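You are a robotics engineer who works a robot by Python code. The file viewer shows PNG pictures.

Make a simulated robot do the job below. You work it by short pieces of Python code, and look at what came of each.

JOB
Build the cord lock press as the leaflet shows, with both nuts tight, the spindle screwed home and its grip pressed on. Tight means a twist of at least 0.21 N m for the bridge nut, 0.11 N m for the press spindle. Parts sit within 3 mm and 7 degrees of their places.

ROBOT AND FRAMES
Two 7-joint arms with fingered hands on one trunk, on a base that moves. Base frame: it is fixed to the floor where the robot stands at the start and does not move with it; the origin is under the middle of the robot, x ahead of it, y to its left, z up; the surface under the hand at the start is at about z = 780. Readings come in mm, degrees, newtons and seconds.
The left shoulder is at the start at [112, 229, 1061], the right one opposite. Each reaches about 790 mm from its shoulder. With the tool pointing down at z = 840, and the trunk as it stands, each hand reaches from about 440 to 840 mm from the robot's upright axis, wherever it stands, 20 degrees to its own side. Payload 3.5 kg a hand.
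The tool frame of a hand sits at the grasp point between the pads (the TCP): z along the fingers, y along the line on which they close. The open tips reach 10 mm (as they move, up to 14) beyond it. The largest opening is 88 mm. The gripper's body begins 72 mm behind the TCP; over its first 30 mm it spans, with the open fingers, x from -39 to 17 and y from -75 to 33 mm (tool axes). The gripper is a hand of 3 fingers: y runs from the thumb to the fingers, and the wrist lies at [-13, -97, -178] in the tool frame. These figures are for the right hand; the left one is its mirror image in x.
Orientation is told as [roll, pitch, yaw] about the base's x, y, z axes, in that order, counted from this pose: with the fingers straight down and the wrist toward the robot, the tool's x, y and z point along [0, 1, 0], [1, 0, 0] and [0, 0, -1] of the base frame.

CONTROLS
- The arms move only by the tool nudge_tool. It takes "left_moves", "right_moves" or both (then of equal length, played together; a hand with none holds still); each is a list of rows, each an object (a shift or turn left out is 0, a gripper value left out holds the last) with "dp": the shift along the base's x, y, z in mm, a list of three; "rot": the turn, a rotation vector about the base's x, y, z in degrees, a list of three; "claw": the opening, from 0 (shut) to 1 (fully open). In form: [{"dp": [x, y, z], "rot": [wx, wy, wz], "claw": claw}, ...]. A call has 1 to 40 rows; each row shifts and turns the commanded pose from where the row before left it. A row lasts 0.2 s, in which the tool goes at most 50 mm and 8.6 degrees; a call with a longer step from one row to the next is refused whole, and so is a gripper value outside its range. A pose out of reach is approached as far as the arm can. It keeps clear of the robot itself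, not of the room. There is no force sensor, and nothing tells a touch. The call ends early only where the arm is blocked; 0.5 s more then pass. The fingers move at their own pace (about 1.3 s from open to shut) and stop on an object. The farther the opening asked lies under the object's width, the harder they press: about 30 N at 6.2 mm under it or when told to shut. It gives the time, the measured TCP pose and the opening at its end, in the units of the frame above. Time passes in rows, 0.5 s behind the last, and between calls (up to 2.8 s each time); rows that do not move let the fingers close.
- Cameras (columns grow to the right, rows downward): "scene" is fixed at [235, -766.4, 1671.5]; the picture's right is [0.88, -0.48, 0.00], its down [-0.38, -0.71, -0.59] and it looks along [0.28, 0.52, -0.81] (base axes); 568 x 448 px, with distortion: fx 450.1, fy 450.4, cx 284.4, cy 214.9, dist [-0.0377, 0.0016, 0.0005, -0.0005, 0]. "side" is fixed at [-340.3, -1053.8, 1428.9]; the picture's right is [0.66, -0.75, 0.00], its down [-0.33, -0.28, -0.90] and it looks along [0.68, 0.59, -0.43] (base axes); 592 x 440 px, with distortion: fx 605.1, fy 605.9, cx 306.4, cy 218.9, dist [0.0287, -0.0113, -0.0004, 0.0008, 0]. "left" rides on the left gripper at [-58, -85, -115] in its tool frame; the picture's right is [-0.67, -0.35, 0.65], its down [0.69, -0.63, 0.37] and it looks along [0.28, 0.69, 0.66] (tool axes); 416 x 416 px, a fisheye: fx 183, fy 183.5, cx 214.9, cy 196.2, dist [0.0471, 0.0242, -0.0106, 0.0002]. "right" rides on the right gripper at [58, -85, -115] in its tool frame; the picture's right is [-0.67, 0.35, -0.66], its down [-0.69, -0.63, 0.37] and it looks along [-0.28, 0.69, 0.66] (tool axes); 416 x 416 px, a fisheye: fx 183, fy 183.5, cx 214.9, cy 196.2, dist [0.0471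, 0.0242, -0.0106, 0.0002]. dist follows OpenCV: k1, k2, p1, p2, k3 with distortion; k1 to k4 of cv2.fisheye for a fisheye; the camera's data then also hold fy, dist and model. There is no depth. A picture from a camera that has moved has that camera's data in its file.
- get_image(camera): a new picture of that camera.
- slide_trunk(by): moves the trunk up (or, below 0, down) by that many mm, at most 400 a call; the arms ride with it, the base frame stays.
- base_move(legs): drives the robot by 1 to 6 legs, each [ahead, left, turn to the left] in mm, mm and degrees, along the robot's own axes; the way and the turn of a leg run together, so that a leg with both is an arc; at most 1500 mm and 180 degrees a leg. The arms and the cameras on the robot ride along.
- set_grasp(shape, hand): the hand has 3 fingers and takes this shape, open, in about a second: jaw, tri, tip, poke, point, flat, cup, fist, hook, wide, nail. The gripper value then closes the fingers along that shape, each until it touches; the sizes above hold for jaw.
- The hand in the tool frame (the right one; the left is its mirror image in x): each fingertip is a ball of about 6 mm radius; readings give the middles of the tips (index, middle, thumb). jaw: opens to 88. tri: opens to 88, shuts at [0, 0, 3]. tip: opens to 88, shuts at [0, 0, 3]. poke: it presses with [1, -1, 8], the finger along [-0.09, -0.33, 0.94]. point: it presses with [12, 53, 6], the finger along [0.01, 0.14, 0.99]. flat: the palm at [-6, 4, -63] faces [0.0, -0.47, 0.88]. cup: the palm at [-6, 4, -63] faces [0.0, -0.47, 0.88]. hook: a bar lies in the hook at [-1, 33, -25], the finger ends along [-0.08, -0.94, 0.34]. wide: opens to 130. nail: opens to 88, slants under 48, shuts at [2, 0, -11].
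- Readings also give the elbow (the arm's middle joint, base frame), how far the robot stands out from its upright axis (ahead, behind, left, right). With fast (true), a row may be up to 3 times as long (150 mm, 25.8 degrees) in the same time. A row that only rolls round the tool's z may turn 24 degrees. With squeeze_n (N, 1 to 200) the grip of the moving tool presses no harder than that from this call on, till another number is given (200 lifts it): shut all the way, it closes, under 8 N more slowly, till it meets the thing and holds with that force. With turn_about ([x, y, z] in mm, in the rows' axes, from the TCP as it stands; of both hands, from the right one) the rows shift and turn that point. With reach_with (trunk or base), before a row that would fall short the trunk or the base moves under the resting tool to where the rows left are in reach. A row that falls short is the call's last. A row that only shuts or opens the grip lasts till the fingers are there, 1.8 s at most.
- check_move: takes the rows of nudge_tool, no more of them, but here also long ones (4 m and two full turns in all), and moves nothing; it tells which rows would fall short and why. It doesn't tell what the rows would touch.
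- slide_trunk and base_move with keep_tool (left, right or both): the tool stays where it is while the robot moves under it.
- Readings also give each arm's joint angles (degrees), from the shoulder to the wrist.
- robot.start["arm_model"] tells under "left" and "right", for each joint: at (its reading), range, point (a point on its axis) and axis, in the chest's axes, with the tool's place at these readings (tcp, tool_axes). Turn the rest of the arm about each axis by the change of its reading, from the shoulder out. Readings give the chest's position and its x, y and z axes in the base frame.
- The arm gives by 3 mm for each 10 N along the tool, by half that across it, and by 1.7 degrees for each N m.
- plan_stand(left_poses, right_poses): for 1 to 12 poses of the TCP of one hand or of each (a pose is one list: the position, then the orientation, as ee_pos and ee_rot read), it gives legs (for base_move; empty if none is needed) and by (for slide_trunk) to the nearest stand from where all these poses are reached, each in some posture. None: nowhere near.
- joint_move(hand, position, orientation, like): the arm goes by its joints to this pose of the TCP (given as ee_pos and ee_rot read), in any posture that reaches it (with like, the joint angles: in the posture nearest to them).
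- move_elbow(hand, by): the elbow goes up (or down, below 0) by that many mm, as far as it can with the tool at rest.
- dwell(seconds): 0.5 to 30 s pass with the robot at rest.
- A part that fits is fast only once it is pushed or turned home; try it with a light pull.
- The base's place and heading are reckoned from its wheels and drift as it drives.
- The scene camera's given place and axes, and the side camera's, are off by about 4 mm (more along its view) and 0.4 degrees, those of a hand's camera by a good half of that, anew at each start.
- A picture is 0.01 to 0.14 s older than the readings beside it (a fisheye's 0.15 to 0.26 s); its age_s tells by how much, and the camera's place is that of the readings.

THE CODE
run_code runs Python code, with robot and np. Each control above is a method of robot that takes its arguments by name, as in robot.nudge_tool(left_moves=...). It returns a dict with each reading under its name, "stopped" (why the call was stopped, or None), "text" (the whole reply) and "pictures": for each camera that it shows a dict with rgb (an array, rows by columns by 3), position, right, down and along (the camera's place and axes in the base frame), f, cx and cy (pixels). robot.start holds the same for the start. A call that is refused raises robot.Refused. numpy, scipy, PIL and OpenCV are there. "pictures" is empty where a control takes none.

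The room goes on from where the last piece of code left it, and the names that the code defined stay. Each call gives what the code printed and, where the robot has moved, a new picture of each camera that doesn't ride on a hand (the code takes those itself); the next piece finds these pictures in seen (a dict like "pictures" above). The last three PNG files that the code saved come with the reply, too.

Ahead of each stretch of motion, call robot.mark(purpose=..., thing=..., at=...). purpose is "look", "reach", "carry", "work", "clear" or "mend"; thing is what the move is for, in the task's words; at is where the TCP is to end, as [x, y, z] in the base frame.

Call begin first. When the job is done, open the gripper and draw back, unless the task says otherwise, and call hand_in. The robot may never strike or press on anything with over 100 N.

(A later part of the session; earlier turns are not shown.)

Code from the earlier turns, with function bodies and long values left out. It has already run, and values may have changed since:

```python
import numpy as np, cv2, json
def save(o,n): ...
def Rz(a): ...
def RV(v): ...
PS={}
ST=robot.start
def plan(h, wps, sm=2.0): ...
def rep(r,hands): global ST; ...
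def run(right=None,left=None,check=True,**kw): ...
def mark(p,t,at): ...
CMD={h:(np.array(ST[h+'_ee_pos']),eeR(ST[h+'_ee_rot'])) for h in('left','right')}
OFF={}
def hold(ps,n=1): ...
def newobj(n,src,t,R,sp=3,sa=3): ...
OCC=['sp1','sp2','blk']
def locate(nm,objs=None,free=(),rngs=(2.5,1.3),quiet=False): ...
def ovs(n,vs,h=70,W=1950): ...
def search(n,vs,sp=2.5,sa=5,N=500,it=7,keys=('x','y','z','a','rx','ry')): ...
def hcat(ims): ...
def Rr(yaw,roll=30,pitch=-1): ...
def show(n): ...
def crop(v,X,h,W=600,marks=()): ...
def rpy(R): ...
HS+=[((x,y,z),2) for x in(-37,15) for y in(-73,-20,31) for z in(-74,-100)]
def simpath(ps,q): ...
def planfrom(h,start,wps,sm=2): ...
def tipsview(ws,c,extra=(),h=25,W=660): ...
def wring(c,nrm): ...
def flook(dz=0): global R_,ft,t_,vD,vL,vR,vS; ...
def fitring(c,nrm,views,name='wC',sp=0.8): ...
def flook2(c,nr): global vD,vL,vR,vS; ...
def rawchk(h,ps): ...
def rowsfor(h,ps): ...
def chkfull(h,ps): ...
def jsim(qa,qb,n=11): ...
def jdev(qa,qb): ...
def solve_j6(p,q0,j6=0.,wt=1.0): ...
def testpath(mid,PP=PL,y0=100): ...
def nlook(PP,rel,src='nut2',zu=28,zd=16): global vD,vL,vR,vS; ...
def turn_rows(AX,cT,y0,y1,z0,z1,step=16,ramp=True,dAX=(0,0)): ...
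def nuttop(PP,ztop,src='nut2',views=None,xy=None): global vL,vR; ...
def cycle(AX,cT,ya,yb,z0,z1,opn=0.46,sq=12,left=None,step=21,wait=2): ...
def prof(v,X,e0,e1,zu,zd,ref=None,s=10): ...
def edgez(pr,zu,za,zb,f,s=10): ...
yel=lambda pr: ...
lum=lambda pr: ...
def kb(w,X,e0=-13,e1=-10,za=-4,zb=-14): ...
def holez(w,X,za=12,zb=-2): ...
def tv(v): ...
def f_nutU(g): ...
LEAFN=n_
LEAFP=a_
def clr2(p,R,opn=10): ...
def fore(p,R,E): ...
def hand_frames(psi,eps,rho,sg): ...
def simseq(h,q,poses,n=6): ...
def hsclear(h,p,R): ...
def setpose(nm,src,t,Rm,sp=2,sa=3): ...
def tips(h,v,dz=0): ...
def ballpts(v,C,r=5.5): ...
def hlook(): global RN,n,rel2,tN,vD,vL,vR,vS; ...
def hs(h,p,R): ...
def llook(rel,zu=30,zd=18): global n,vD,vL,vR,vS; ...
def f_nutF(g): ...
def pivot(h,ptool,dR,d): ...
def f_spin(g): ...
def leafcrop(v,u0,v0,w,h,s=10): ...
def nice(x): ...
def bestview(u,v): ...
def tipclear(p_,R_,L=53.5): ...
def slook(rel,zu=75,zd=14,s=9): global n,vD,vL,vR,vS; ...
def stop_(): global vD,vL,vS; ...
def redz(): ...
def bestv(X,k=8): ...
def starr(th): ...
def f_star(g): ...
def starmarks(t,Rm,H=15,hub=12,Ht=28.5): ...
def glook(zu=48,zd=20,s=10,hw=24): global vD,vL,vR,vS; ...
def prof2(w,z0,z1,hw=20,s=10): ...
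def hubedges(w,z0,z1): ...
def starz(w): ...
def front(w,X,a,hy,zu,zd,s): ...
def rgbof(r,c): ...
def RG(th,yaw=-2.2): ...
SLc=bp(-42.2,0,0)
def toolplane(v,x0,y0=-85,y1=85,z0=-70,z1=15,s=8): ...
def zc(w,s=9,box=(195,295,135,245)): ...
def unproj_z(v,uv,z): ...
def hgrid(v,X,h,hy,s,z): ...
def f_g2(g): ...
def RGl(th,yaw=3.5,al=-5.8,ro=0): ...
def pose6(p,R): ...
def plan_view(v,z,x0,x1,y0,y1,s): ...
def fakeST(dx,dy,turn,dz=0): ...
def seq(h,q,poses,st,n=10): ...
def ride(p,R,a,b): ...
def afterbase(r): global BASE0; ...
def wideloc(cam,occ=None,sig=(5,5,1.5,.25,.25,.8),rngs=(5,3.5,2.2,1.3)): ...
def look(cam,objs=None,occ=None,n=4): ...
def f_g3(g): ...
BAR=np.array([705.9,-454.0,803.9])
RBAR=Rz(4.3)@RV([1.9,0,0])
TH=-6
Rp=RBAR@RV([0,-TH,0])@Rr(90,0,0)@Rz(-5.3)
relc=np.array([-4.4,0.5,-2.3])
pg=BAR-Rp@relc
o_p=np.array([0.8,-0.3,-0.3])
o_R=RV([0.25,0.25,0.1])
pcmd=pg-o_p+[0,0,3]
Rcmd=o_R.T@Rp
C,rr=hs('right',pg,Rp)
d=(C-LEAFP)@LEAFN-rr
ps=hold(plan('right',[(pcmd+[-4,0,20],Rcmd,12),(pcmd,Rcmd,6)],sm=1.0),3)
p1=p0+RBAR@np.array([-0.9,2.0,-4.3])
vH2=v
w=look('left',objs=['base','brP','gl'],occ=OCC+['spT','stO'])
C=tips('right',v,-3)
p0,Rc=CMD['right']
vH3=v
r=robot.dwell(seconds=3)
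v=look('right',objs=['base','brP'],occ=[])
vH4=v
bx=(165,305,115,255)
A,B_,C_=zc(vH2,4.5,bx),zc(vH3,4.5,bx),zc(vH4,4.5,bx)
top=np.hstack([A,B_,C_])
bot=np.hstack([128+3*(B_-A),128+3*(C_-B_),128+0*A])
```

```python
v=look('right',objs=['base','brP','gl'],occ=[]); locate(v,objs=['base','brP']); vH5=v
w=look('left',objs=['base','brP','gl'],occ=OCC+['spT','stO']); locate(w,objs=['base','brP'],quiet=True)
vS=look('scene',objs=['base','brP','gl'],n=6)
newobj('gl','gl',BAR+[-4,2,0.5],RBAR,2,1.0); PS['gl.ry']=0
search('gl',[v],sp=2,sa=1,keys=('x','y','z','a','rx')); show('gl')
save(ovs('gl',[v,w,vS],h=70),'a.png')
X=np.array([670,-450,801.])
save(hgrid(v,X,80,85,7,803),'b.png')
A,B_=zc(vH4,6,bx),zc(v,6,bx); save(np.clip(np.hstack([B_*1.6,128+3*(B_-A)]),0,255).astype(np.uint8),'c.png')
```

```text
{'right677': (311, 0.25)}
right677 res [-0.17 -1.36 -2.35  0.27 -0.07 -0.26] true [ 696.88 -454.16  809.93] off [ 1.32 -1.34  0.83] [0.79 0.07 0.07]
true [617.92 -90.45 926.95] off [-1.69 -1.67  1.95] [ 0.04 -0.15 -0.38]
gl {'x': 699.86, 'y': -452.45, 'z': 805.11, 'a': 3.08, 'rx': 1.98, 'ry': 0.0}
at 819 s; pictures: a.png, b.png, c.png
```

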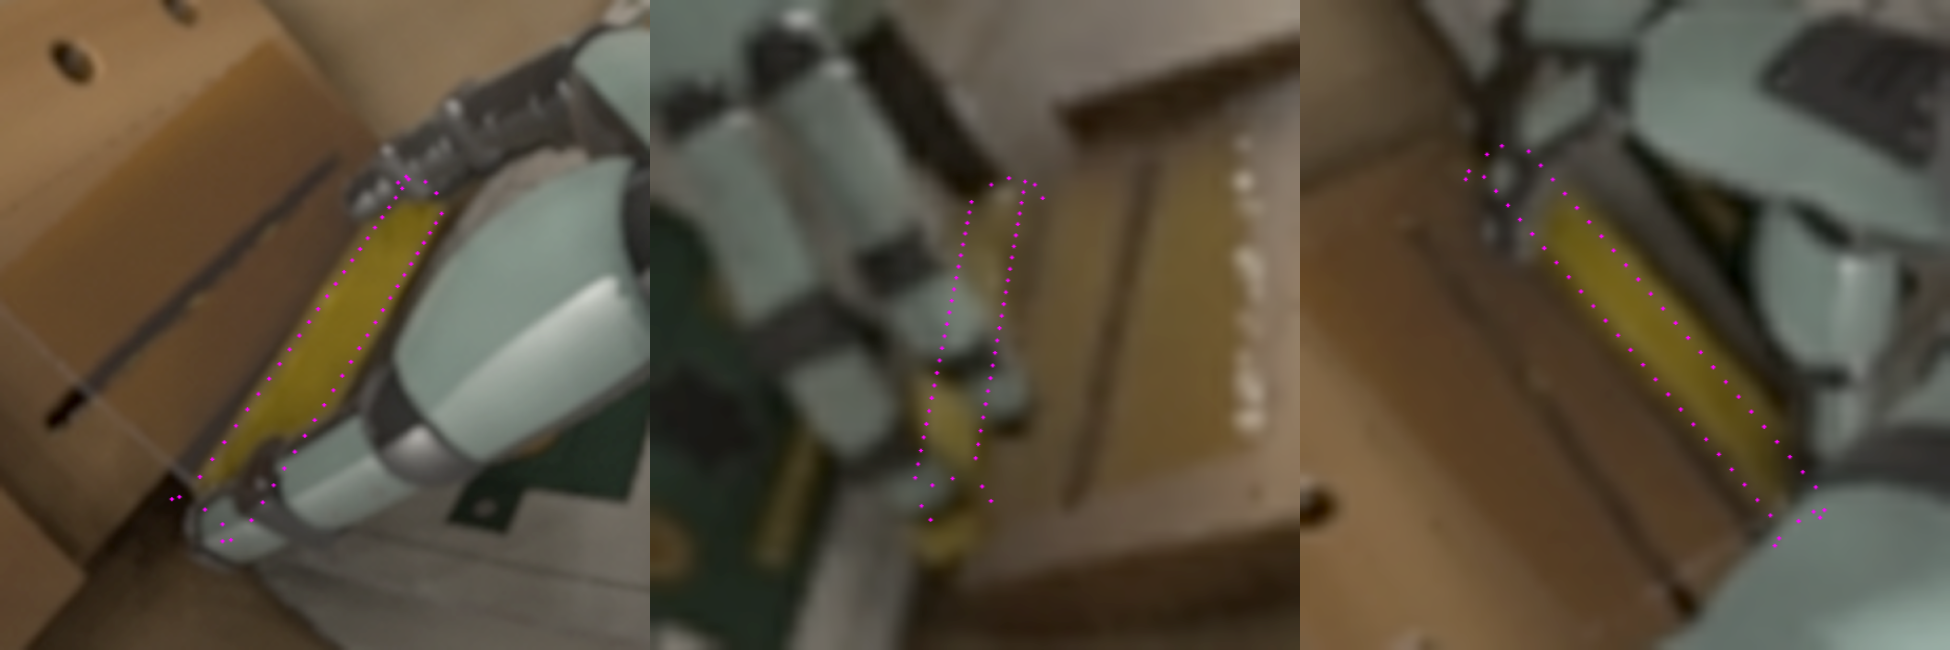

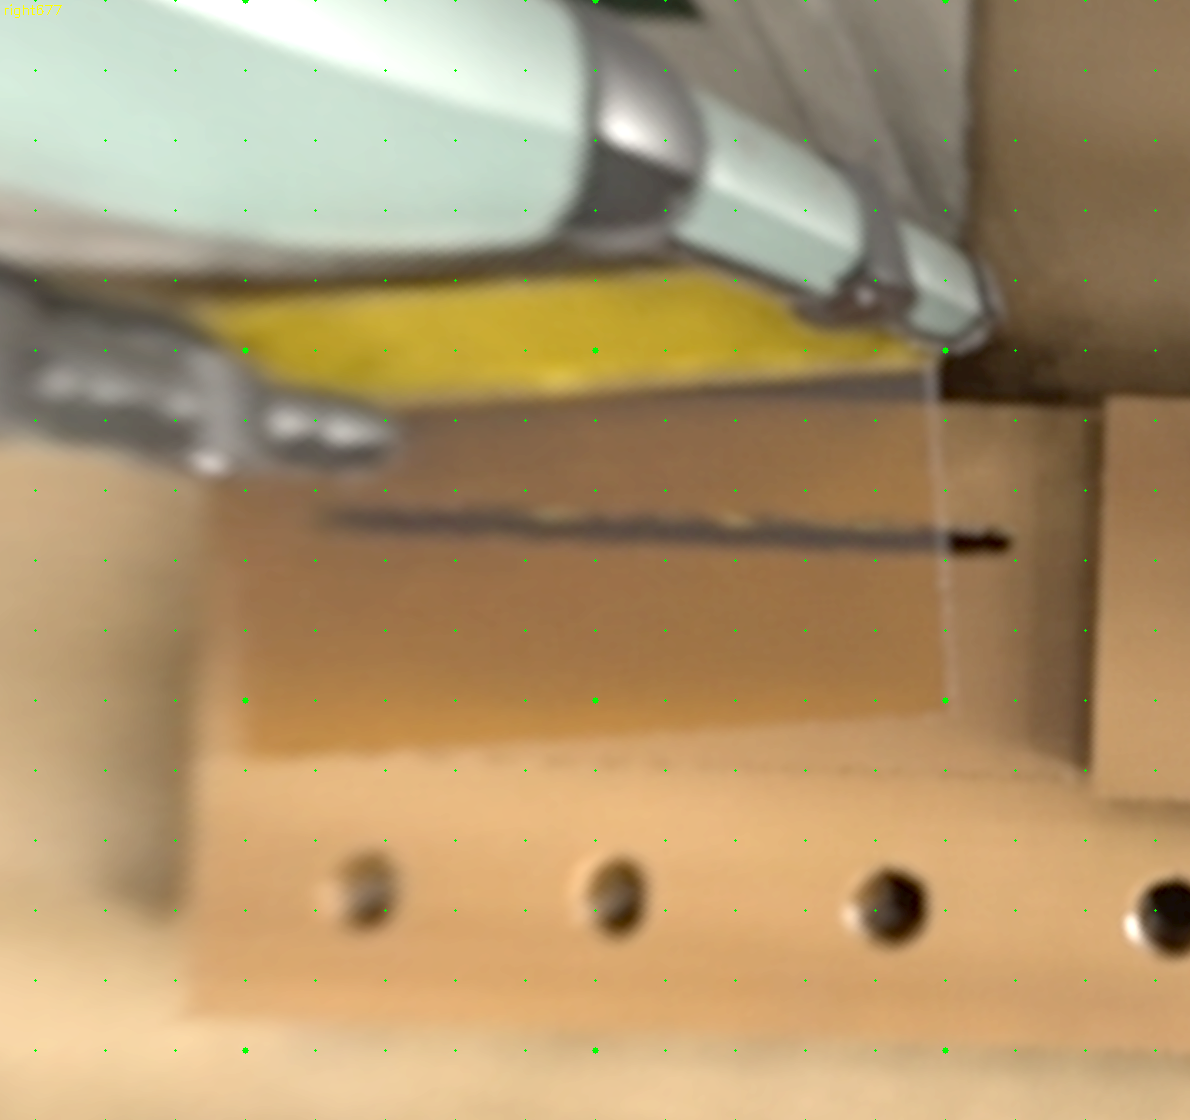

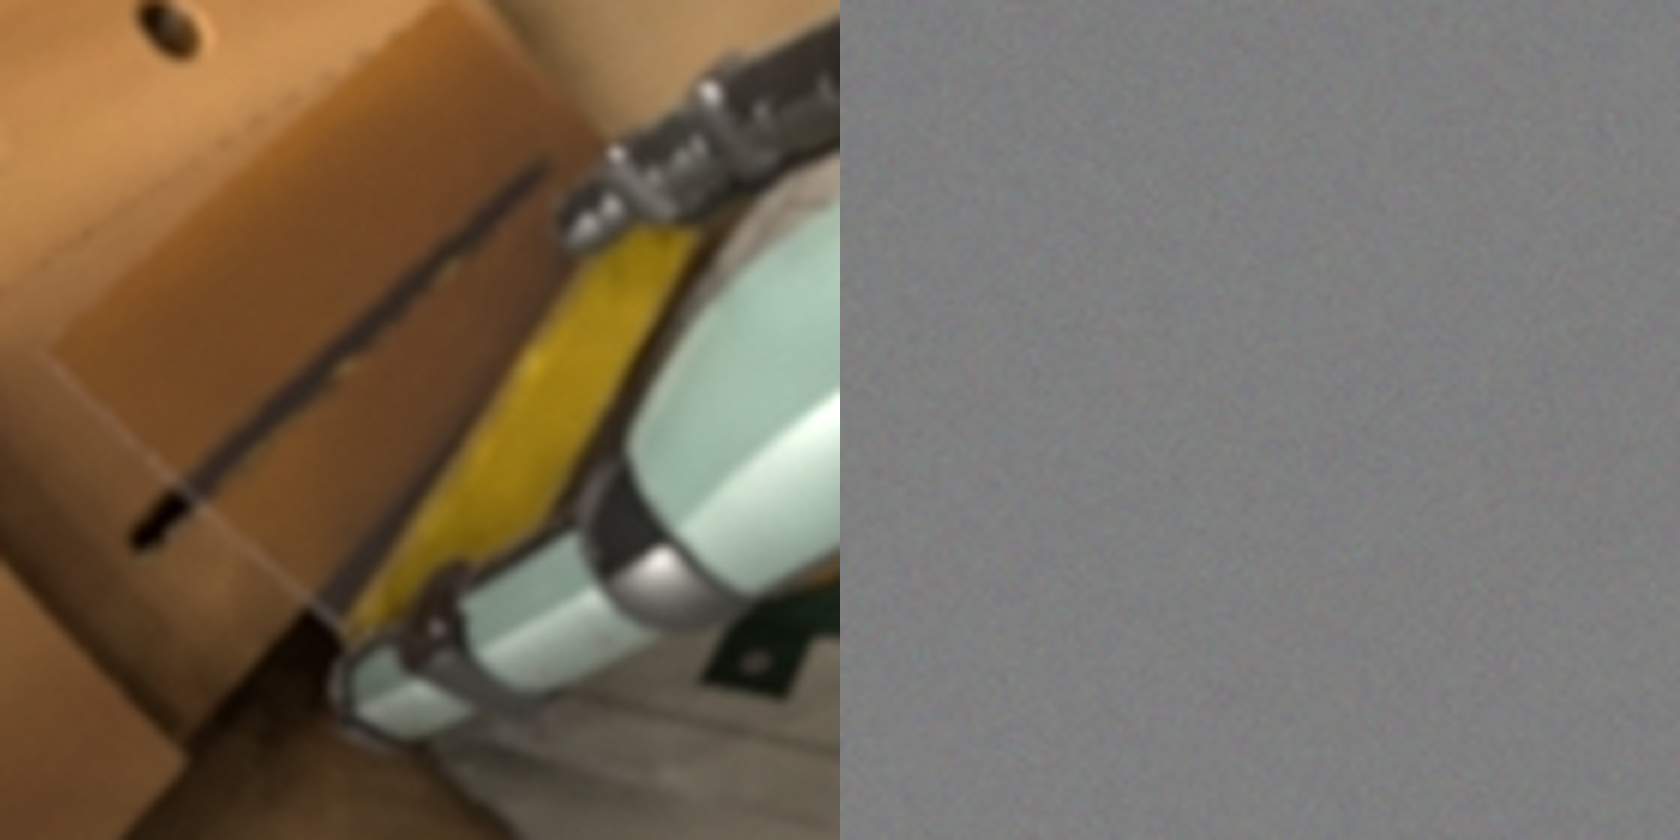

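```python
p0,Rc=CMD['right']
mark('mend','guard',(p0+[-55,45,0]).round(0).tolist())
r=run(right=hold([[p0+[-3,0,0],Rc,None],[p0+[-7,0,0.3],Rc,None],[p0+[-11,0,0.6],Rc,None],[p0+[-14,0,0.8],Rc,None]],2))
v=look('right',objs=['base','brP'],occ=[]); locate(v); vH6=v
w=look('left',objs=['base','brP'],occ=OCC+['spT','stO']); locate(w,quiet=True)
X=np.array([670,-450,801.])
save(hcat([hgrid(v,X,80,85,6,803),cv2.resize(crop(w,[680,-440,810],75,900),(960,960))]),'b.png')
```

```text
t 820.4 right [680.0, -452.6, 810.2] [5.5, -2.7, 99.4] err [-1.57  0.21  0.29] [ 0.55 -0.   -0.09] w 81.2 [[5.0, 30.8, 5.0], [-9.6, 53.4, 0.8], [-2.4, -49.2, 2.2]]
{'right680': (292, 0.3)}
right680 res [ 0.47 -3.62 -1.16  0.1  -0.06 -0.09] true [ 683.13 -456.39  810.38] off [ 1.56 -3.57  0.47] [ 0.66  0.02 -0.04]
true [618.22 -90.21 926.83] off [-1.39 -1.44  1.83] [ 0.05 -0.17 -0.36]
at 820 s; pictures: scene, side, b.png
```

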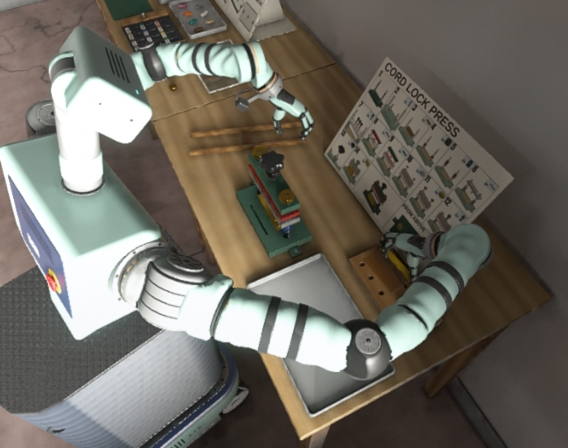

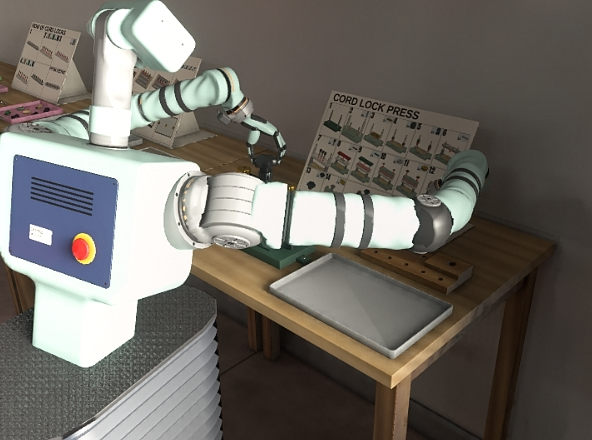

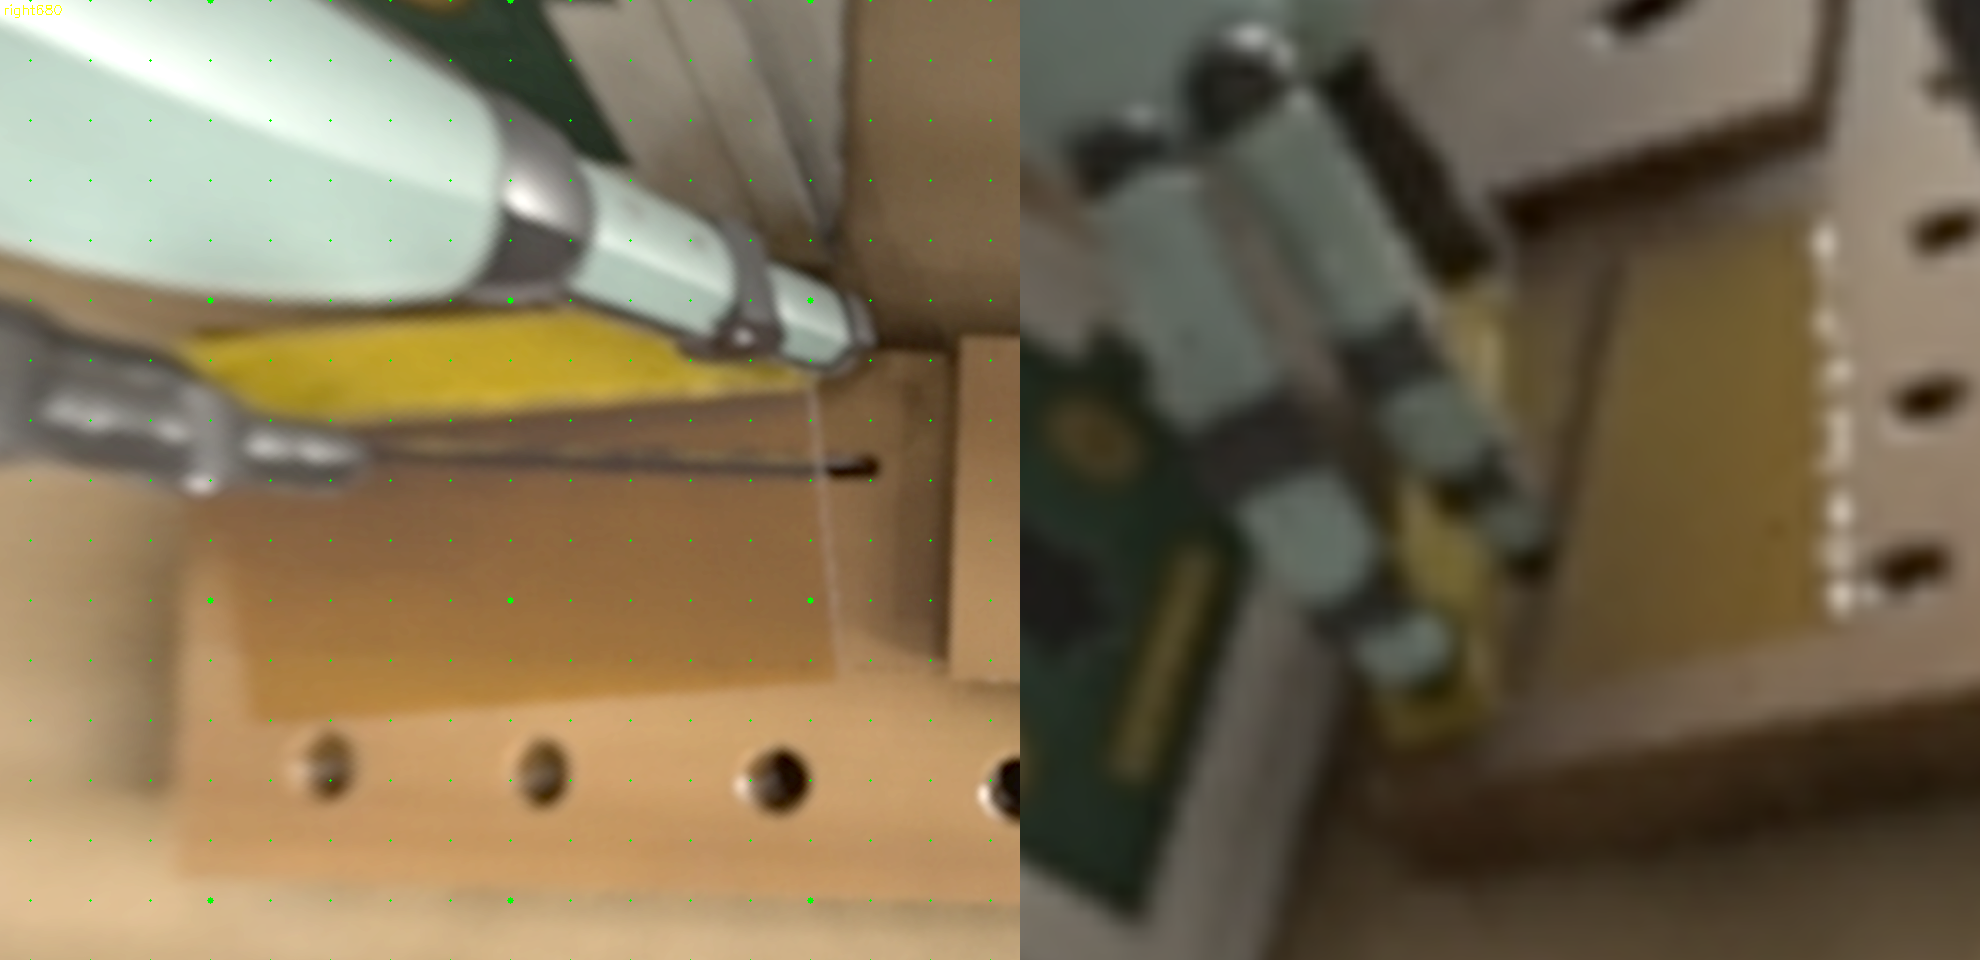

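```python
pc,Rc=CMD['right']; q0=np.array(ST['right_joint angles']); print(q0)
for dpsi in (20,35,50,65,85):
    pe=np.array([645.,-412,810]); Re=Rz(dpsi)@Rc
    Q,em,E=seq('right',q0,[(pc,Rc),(pe,Re)],ST,n=12)
    print(dpsi,round(em,1),Q[-1].round(0),E[-1].round(0),round(hsclear('right',pe+[0,0,10],Re)),chkfull('right',[[pe,Re,None]])[:110].replace('\n',' '))
def RD(psi,lean=31): return Rz(psi)@RV([0,lean,0])@Rr(0,0,0)
print(RD(0).round(2))
for psi in (45,60,75,88):
    pe=np.array([650.,-388,806]); Re=RD(psi)
    Q,em,E=seq('right',q0,[(pc,Rc),(pe+[0,0,40],Re),(pe,Re)],ST,n=12)
    print('pinch',psi,round(em,1),Q[-1].round(0),E[-1].round(0))
```

```text
[  63.8   74.5  -42.8   68.   156.7 -106.2  -46.9]
20 0.1 [  67.   71.  -46.   74.  160. -116.  -49.] [ 457. -598.  990.] 15 every row is in reach right fingertips at the last pose, as now bent (base frame): [[625.0, -388.0, 807.0], [6
35 5.1 [  73.   70.  -54.   70.  164. -123.  -59.] [ 469. -573.  959.] 15 every row is in reach right fingertips at the last pose, as now bent (base frame): [[619.0, -394.0, 807.0], [6
50 33.4 [  75.   70.  -59.   67.  164. -129.  -68.] [ 470. -575.  968.] 15 right hand would fall short: row 1 (row 1: joint 5 at its end (1 is at the shoulder); short by 24.0 mm and 21.
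65 51.8 [  76.   69.  -58.   68.  164. -141.  -72.] [ 479. -575. 1040.] 15 right hand would fall short: row 1 (row 1: joint 5 at its end (1 is at the shoulder); short by 32.0 mm and 36.
85 55.5 [  84.   68.  -68.   71.  164. -147.  -82.] [ 493. -551. 1060.] 15 right hand would fall short: row 1 (row 1: joint 5 at its end (1 is at the shoulder); short by 38.0 mm and 58.
[[ 0.    0.86 -0.52]
 [ 1.    0.    0.  ]
 [ 0.   -0.52 -0.86]]
pinch 45 0.0 [ 80.  76. -64.  96. 118. -94.  34.] [ 464. -594. 1035.]
pinch 60 0.0 [ 79.  75. -61.  96. 119. -96.  20.] [ 466. -592. 1029.]
pinch 75 0.0 [ 77.  74. -59.  96. 120. -98.   7.] [ 467. -591. 1024.]
pinch 88 0.0 [  76.   73.  -57.   97.  122. -100.   -5.] [ 467. -590. 1019.]
at 820 s; pictures: scene, side
```

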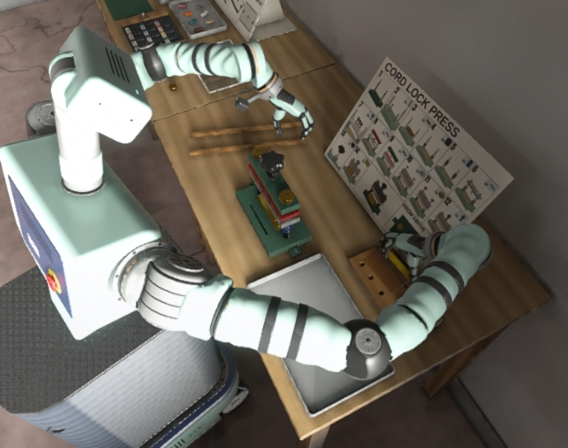

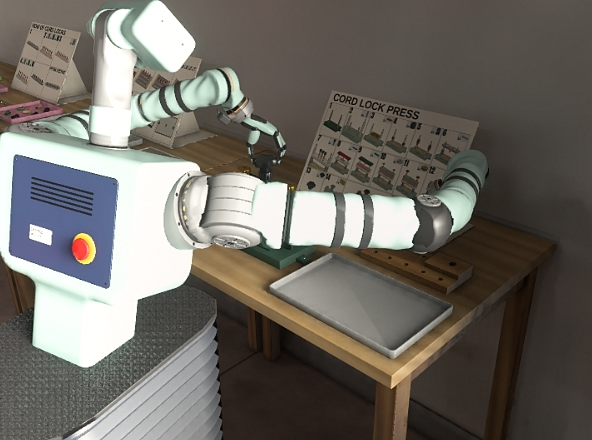

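```python
GB=np.array([688,-449.5,806.]); PSI=4.2
def gpt(s,d,z=0,c=None,psi=None):
    c=GB if c is None else c; psi=PSI if psi is None else psi
    return c+Rz(psi)@np.array([-d,s,z])
Tt=gpt(-35,42,1.5-0.064*42); Tf=gpt(21,19,1.5-0.064*19)
yv=(Tf-Tt)/np.linalg.norm(Tf-Tt); nrm=Rz(PSI)@np.array([-0.064,0,1]); nrm/=np.linalg.norm(nrm)
zv=-nrm; xv=np.cross(yv,zv); Rs_=np.stack([xv,yv,zv],1); print(rpy(Rs_),np.linalg.norm(Tf-Tt))
ps_=(Tt+Tf)/2+nrm*4.7
o_p=np.array([1.2,-1.4,0.3]); o_R=RV([0.4,0.05,0])
mark('mend','guard',ps_.round(0).tolist())
r=robot.set_grasp(shape='tri',hand='right'); rep(r,['right'])
p0,Rc=CMD['right']
pcmd=ps_-o_p+[0,0,3.5]; Rcmd=o_R.T@Rs_
ps=hold(plan('right',[(p0+[0,0,10],None,5),(pcmd+[0,0,8],Rcmd,8,0.55),(pcmd,Rcmd,4)],sm=0.8),3)
print(len(ps),[round(p[2],1) for p,R,c in ps])
r=run(right=ps,squeeze_n=6)
v=look('right',objs=['base','brP'],occ=[]); locate(v); vH7=v
w=look('left',objs=['base','brP'],occ=OCC+['spT','stO']); locate(w,quiet=True)
C=tips('right',v,-3); print([c.round(1) for c in C])
X=np.array([660,-440,801.])
save(hcat([hgrid(v,X,80,85,6,805),cv2.resize(crop(w,[670,-440,810],75,900,marks=[ballpts(w,C,4.5)]),(960,960))]),'b.png')
```

```text
[-3.387029659688726, -1.39286135313778, 71.8713436219809] 60.55713652411252
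t 821.3 right [679.7, -452.6, 810.0] [5.6, -2.7, 99.4] err [-1.87  0.21  0.09] [ 0.53  0.09 -0.08] w 86.2 [[7.1, 48.3, 2.9], [-9.0, 52.9, 2.5], [0.0, -51.0, 1.4]]
12 [np.float64(812.7), np.float64(817.6), np.float64(820.1), np.float64(820.5), np.float64(820.9), np.float64(821.2), np.float64(819.6), np.float64(815.7), np.float64(813.4), np.float64(813.4), np.float64(813.4), np.float64(813.4)]
t 823.9 right [656.6, -457.5, 813.6] [-3.3, -1.0, 72.0] err [ 0.   -0.16  0.16] [0.05 0.25 0.13] w 45.7 [[7.2, 28.5, 4.0], [-7.8, 29.0, 2.8], [0.4, -28.5, 3.3]]
{'right682': (184, 0.19)}
right682 res [ 0.04 -2.   -0.52 -0.03 -0.03 -0.31] true [ 658.46 -460.01  813.63] off [ 1.86 -2.68  0.19] [ 0.    0.3  -0.01]
true [618.16 -90.41 926.81] off [-1.44 -1.64  1.81] [ 0.03 -0.18 -0.39]
[array([ 660.6, -430.7,  812.7]), array([ 674.9, -434.9,  814.7]), array([ 649.2, -487. ,  812.8])]
at 824 s; pictures: scene, side, b.png
```

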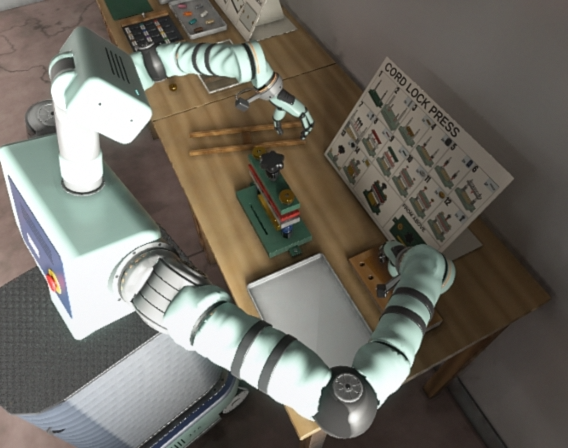

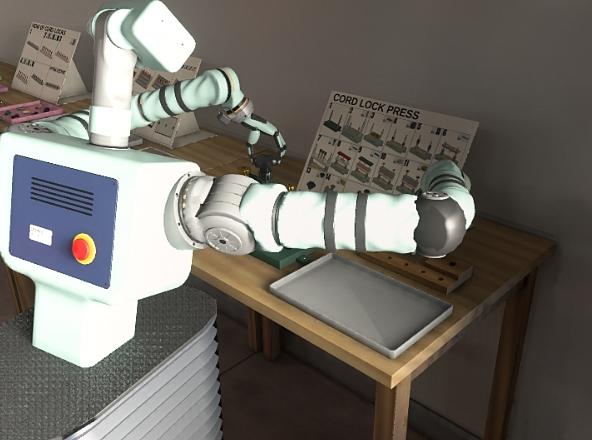

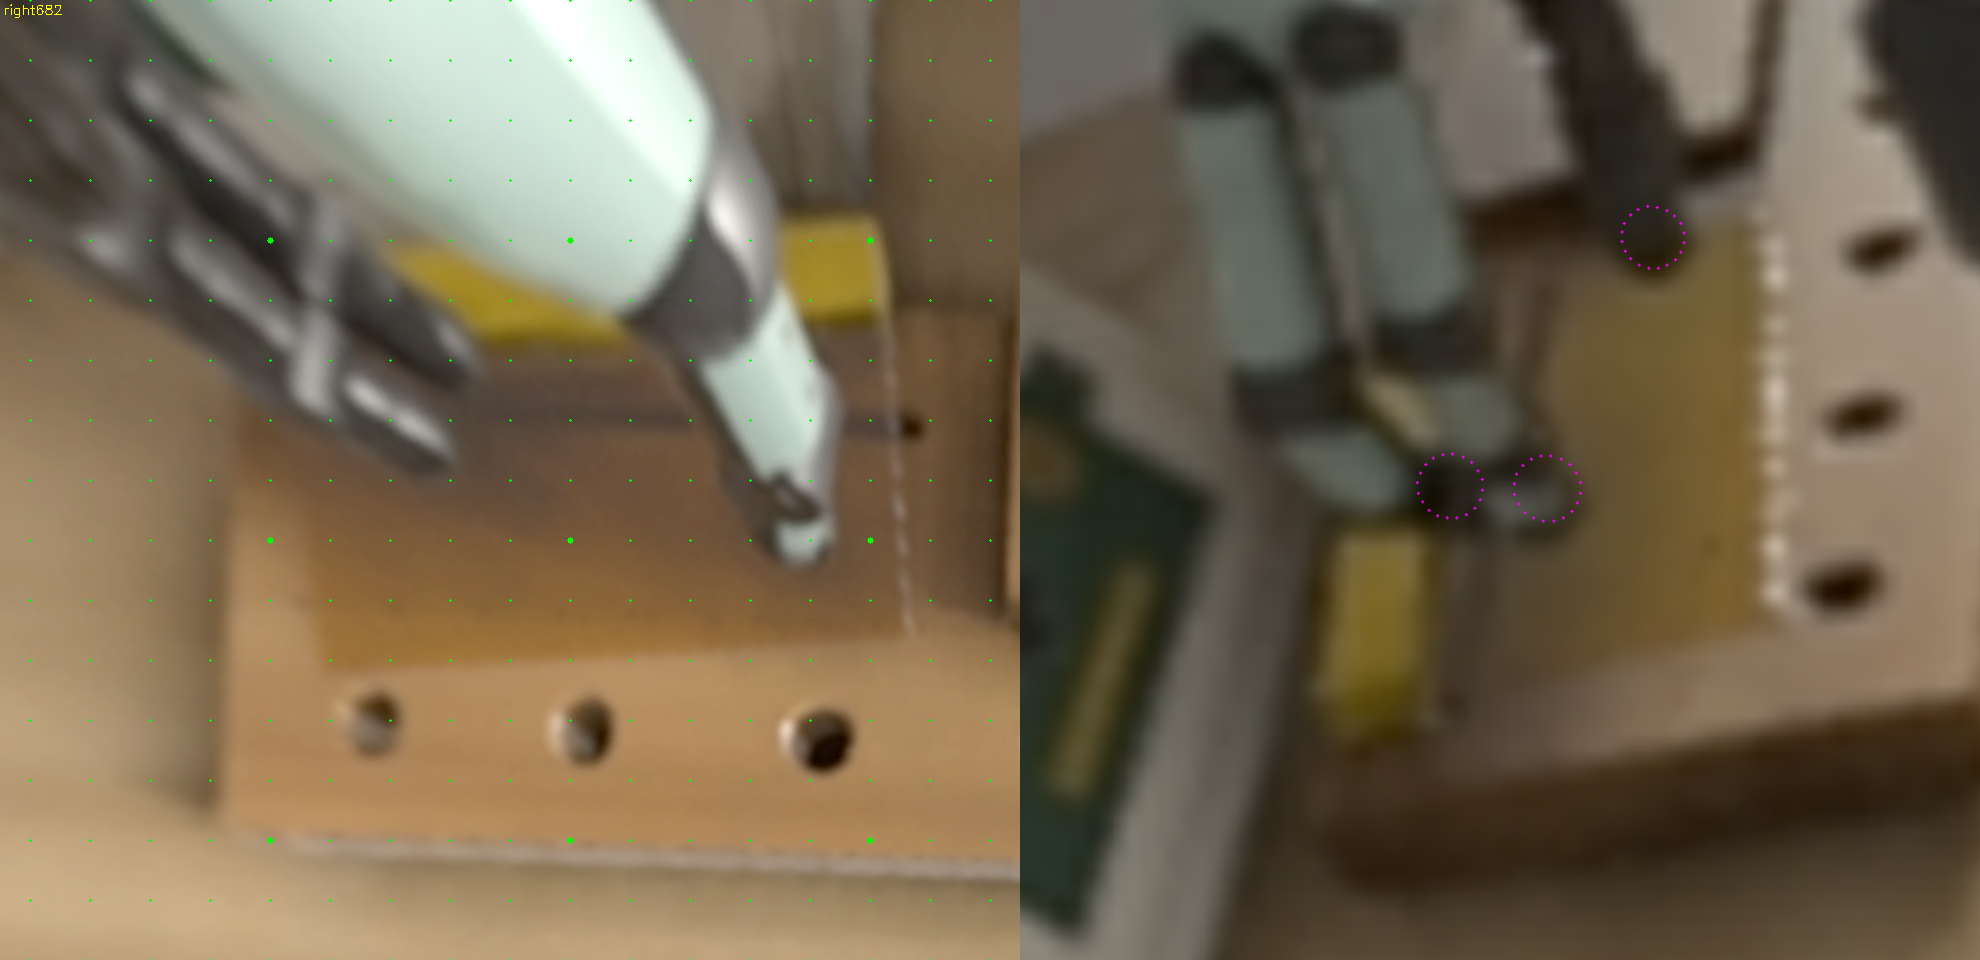

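```python
GB0=np.array([686.7,-453,806.]); PSI0=4.0
GB1=np.array([648,-386,806.]); PSI1=60.
p0,Rc0=CMD['right']; pA=p0+[0,0,-4.3]; oo=OFF['right'][0].copy()
def dragpose(t):
    dR=Rz((PSI1-PSI0)*t); c=GB0+(GB1-GB0)*t
    return dR@(pA+oo-GB0)+c-oo, dR@Rc0
full=[[*dragpose(t),None] for t in np.linspace(0.1,1,10)]
print(chkfull('right',full)[:30],[round(hsclear('right',p+[0,0,20],R)) for p,R,c in full])
ps=[[p0+[0,0,-2.5],Rc0,None],[pA,Rc0,None],[pA,Rc0,None]]+[[*dragpose(t),None] for t in (0.03,0.08,0.15,0.23,0.31,0.39,0.46,0.5)]
r=run(right=hold(ps,2))
v=look('right',objs=['base','brP'],occ=[]); locate(v); vH8=v
w=look('left',objs=['base','brP'],occ=OCC+['spT','stO']); locate(w,quiet=True)
def gout(c,psi): 
    return np.array([gpt(s,d,1.5-0.064*d,c,psi) for s in np.linspace(-49.7,49.7,21) for d in (6,55)]+[gpt(s,d,1.5-0.064*d,c,psi) for s in (-49.7,49.7) for d in np.linspace(6,55,10)]+[gpt(s,d,5,c,psi) for s in np.linspace(-49.7,49.7,21) for d in (-6,6)])
c_,ps_i=GB0+(GB1-GB0)*.5,(PSI0+PSI1)/2
save(hcat([crop(u,c_+[-20,-10,0],85,950,marks=[gout(c_,ps_i)]) for u in (v,w)]),'b.png')
```

```text
every row is in reach
right fi [24, 24, 24, 24, 24, 24, 24, 24, 24, 24]
t 826.6 right [643.9, -435.9, 809.9] [-3.3, -0.9, 99.8] err [0.06 0.37 0.76] [-0.17  0.23 -0.07] w 48.7 [[7.4, 30.3, 4.3], [-7.0, 29.6, 2.8], [-0.3, -29.6, 2.9]]
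{'right684': (242, 0.31)}
right684 res [-0.27 -0.89 -0.81  0.01  0.15 -0.19] true [ 646.33 -437.61  809.55] off [ 2.49 -1.34  0.41] [-0.16  0.45 -0.19]
true [618.07 -90.45 926.77] off [-1.54 -1.67  1.77] [ 0.03 -0.17 -0.39]
at 827 s; pictures: scene, side, b.png
```

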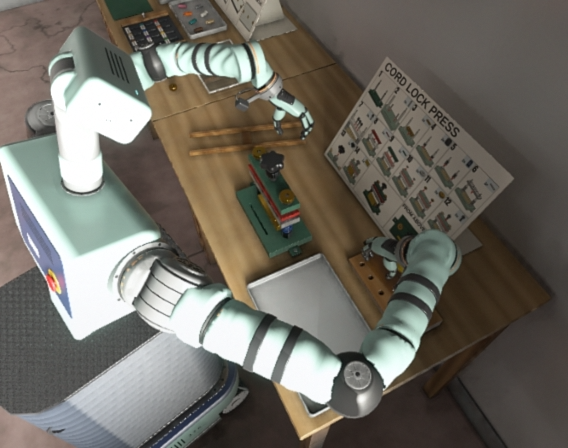

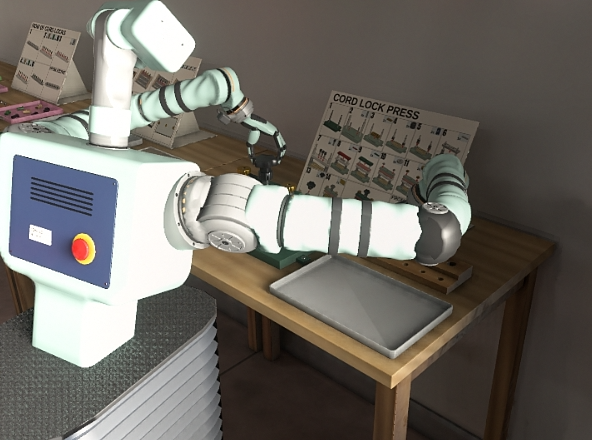

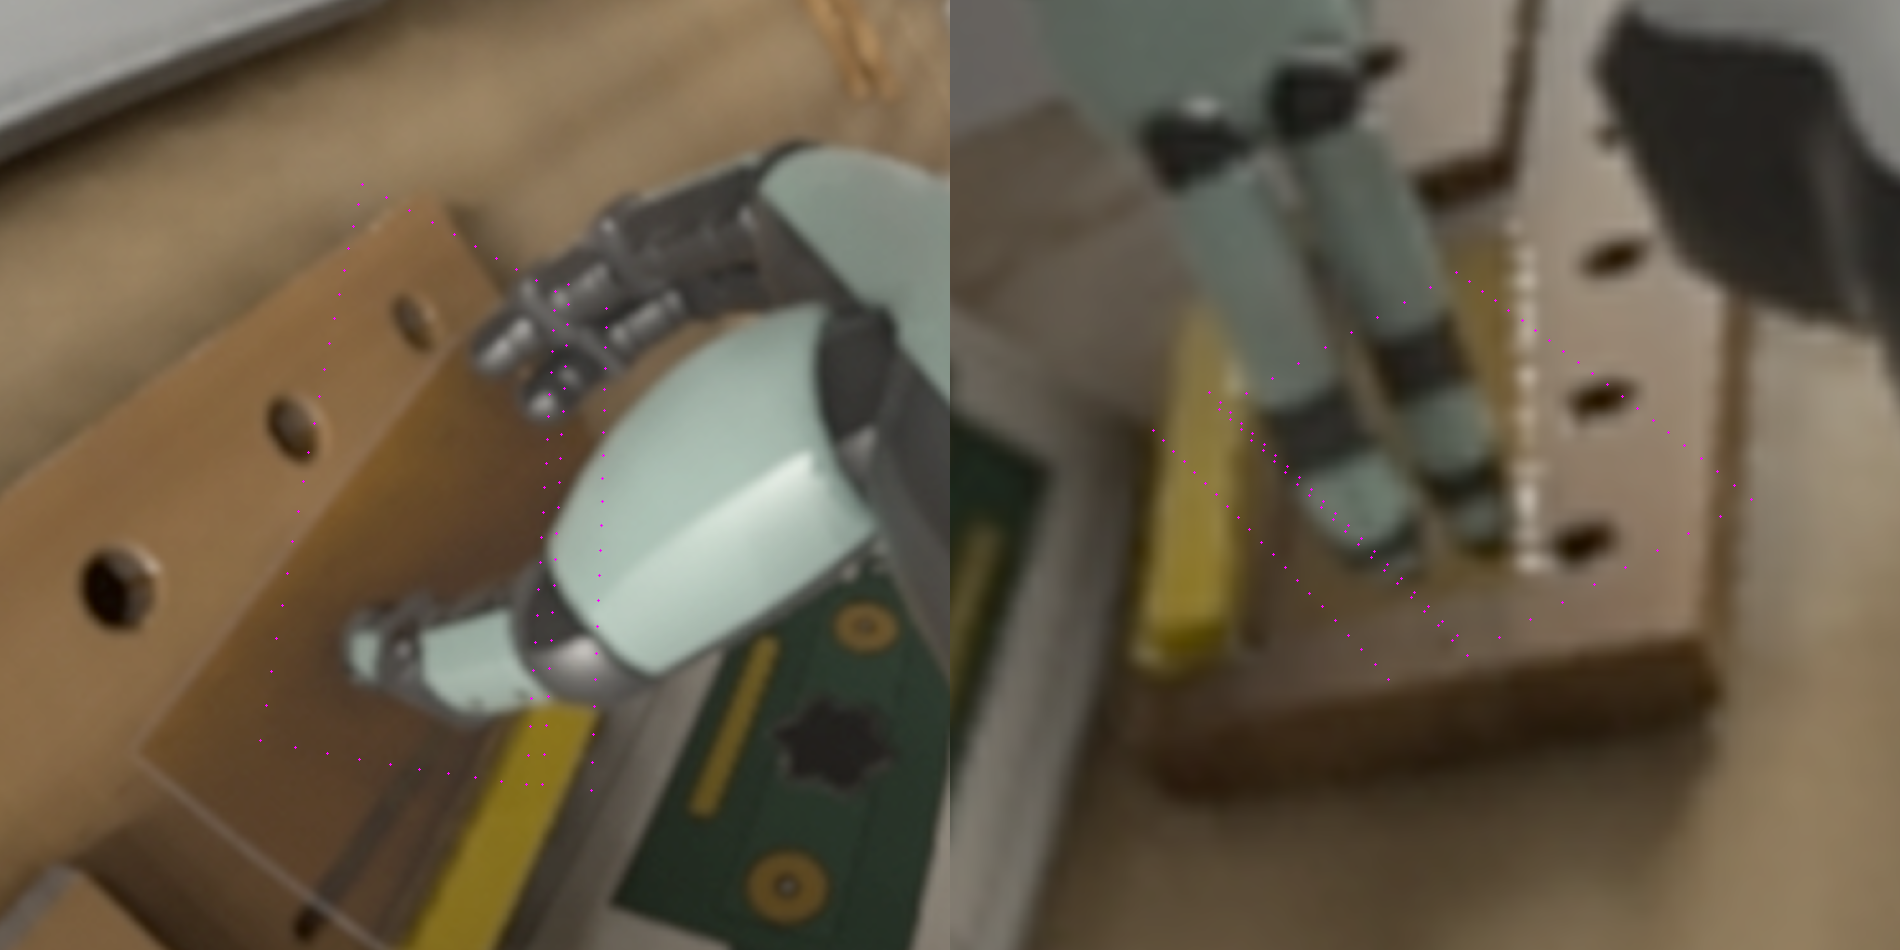

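```python
ps=[]
for t in (0.45,0.35,0.23,0.11,0.03,0.0):
    p,R=dragpose(t); ps.append([p+[0,0,1.5 if t>0.02 else 0],R,None])
pA=pA+[0,0,-3.2]
ps+=[[pA+[0,0,1.5],Rc0,None],[pA,Rc0,None]]
r=run(right=hold(ps,2))
v=look('right',objs=['base','brP'],occ=[]); locate(v); vH9=v
w=look('left',objs=['base','brP'],occ=OCC+['spT','stO']); locate(w,quiet=True)
C=tips('right',v,0); print([c.round(1) for c in C])
save(hcat([crop(u,GB0+[-20,0,0],85,950,marks=[gout(GB0,PSI0)]) for u in (v,w)]),'b.png')
```

```text
t 828.7 right [655.4, -455.9, 811.1] [-3.4, -1.4, 71.9] err [-1.2   1.44  5.16] [0.4  0.04 0.03] w 48.7 [[7.7, 30.0, 3.0], [-7.0, 29.6, 2.8], [-0.6, -30.9, 3.2]]
{'right686': (185, 0.16)}
right686 res [ 0.86 -2.14 -0.15 -0.04  0.04 -0.22] true [ 658.44 -458.45  811.12] off [ 1.84 -1.11  5.18] [ 0.39  0.11 -0.02]
true [618.37 -90.46 927.94] off [-1.24 -1.68  2.94] [ 0.08  0.09 -0.47]
[array([ 660.7, -427.5,  808.4]), array([ 674.5, -432.5,  809.4]), array([ 649.6, -488. ,  807.2])]
at 829 s; pictures: scene, side, b.png
```

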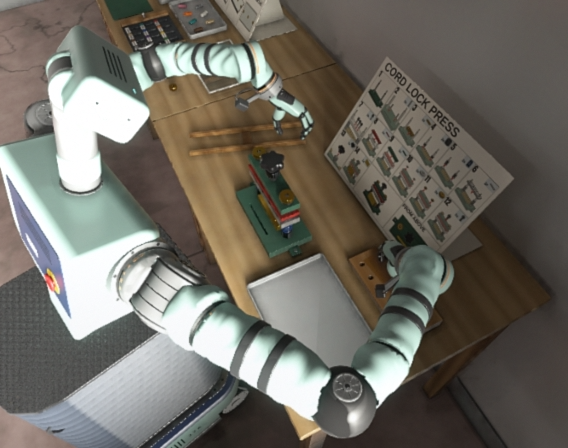

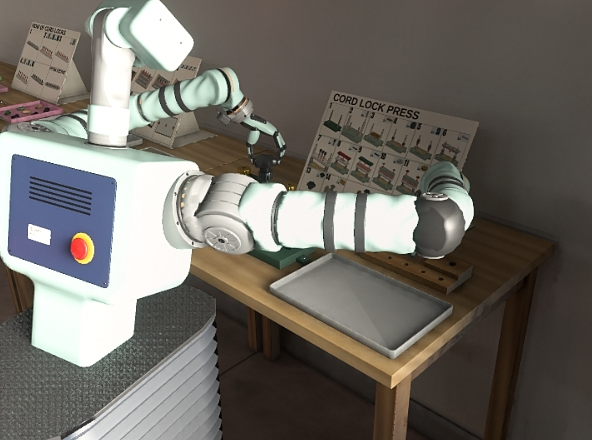

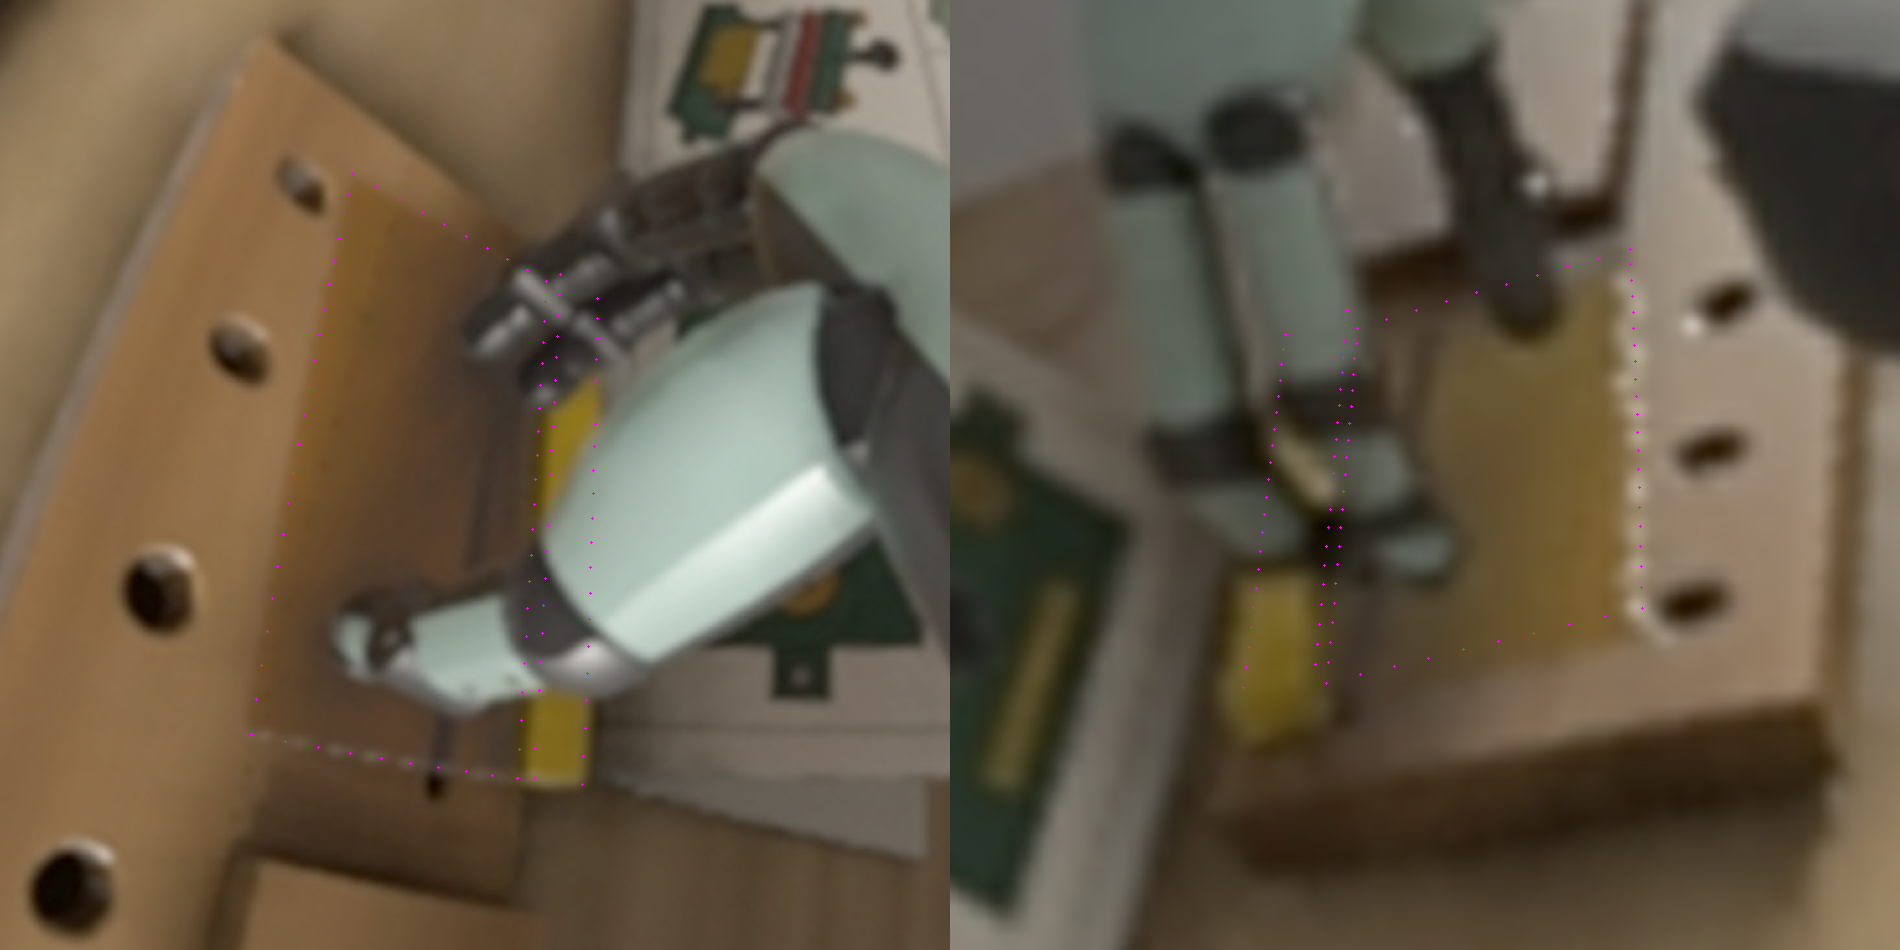

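```python
GB0=np.array([686.9,-453,806.]); PSI0=4.0
Ra_=Rz(PSI0)@RV([0,-1.5,0])@Rr(0,0,0)
pa_=gpt(0.4,24.5,0,GB0,PSI0); pa_[2]=807.7
o_p=np.array([1.6,-2.0,0.2]); o_R=RV([0.1,0.2,0])
p0,Rc=CMD['right']; pcmd=pa_-o_p+[0,0,3]; Rcmd=o_R.T@Ra_
ps=hold(plan('right',[(p0+[0,0,19],None,7),(pcmd+[-3,0,15],Rcmd,8,0.86),(pcmd,Rcmd,5)],sm=0.8),3)
print(len(ps),[round(p[2],1) for p,R,c in ps],chkfull('right',ps)[:30],clr2(pa_,Ra_,38)[0]['leaf'])
r=run(right=ps,squeeze_n=4)
v=look('right',objs=['base','brP'],occ=[]); locate(v); vH10=v
w=look('left',objs=['base','brP'],occ=OCC+['spT','stO']); locate(w,quiet=True)
C=tips('right',v,0); print([(Rz(-PSI0)@(c-GB0)+[0,0,806]).round(1) for c in C])
C=tips('right',v,-3)
save(hcat([crop(u,GB0+[-20,0,0],85,950,marks=[gout(GB0,PSI0),ballpts(u,C,5)]) for u in (v,w)]),'b.png')
```

```text
19 [np.float64(810.0), np.float64(816.8), np.float64(823.4), np.float64(825.0), np.float64(825.0), np.float64(825.1), np.float64(825.2), np.float64(825.2), np.float64(825.3), np.float64(825.4), np.float64(825.4), np.float64(825.5), np.float64(822.9), np.float64(818.1), np.float64(813.3), np.float64(810.5), np.float64(810.5), np.float64(810.5), np.float64(810.5)] every row is in reach
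right fi 12.9
t 832.9 right [660.6, -452.5, 812.1] [-0.3, -1.6, 4.0] err [-0.23 -0.19  1.6 ] [-0.19  0.08 -0.01] w 76.0 [[6.3, 43.9, 4.6], [-6.5, 43.9, 2.3], [-0.1, -44.1, 2.7]]
{'right688': (18, 0.03)}
right688 res [ 0.07 -1.95 -1.04  0.13  0.06 -0.21] true [ 662.46 -454.73  811.24] off [ 1.63 -2.42  0.74] [ 0.03  0.06 -0.05]
true [618.12 -90.69 927.2 ] off [-1.49 -1.92  2.2 ] [ 0.13 -0.12 -0.32]
[array([ 19.5,   6.2, 807.9]), array([ 19.4,  -6.6, 810.2]), array([-68.5,  -0.1, 807.3])]
at 833 s; pictures: scene, side, b.png
```

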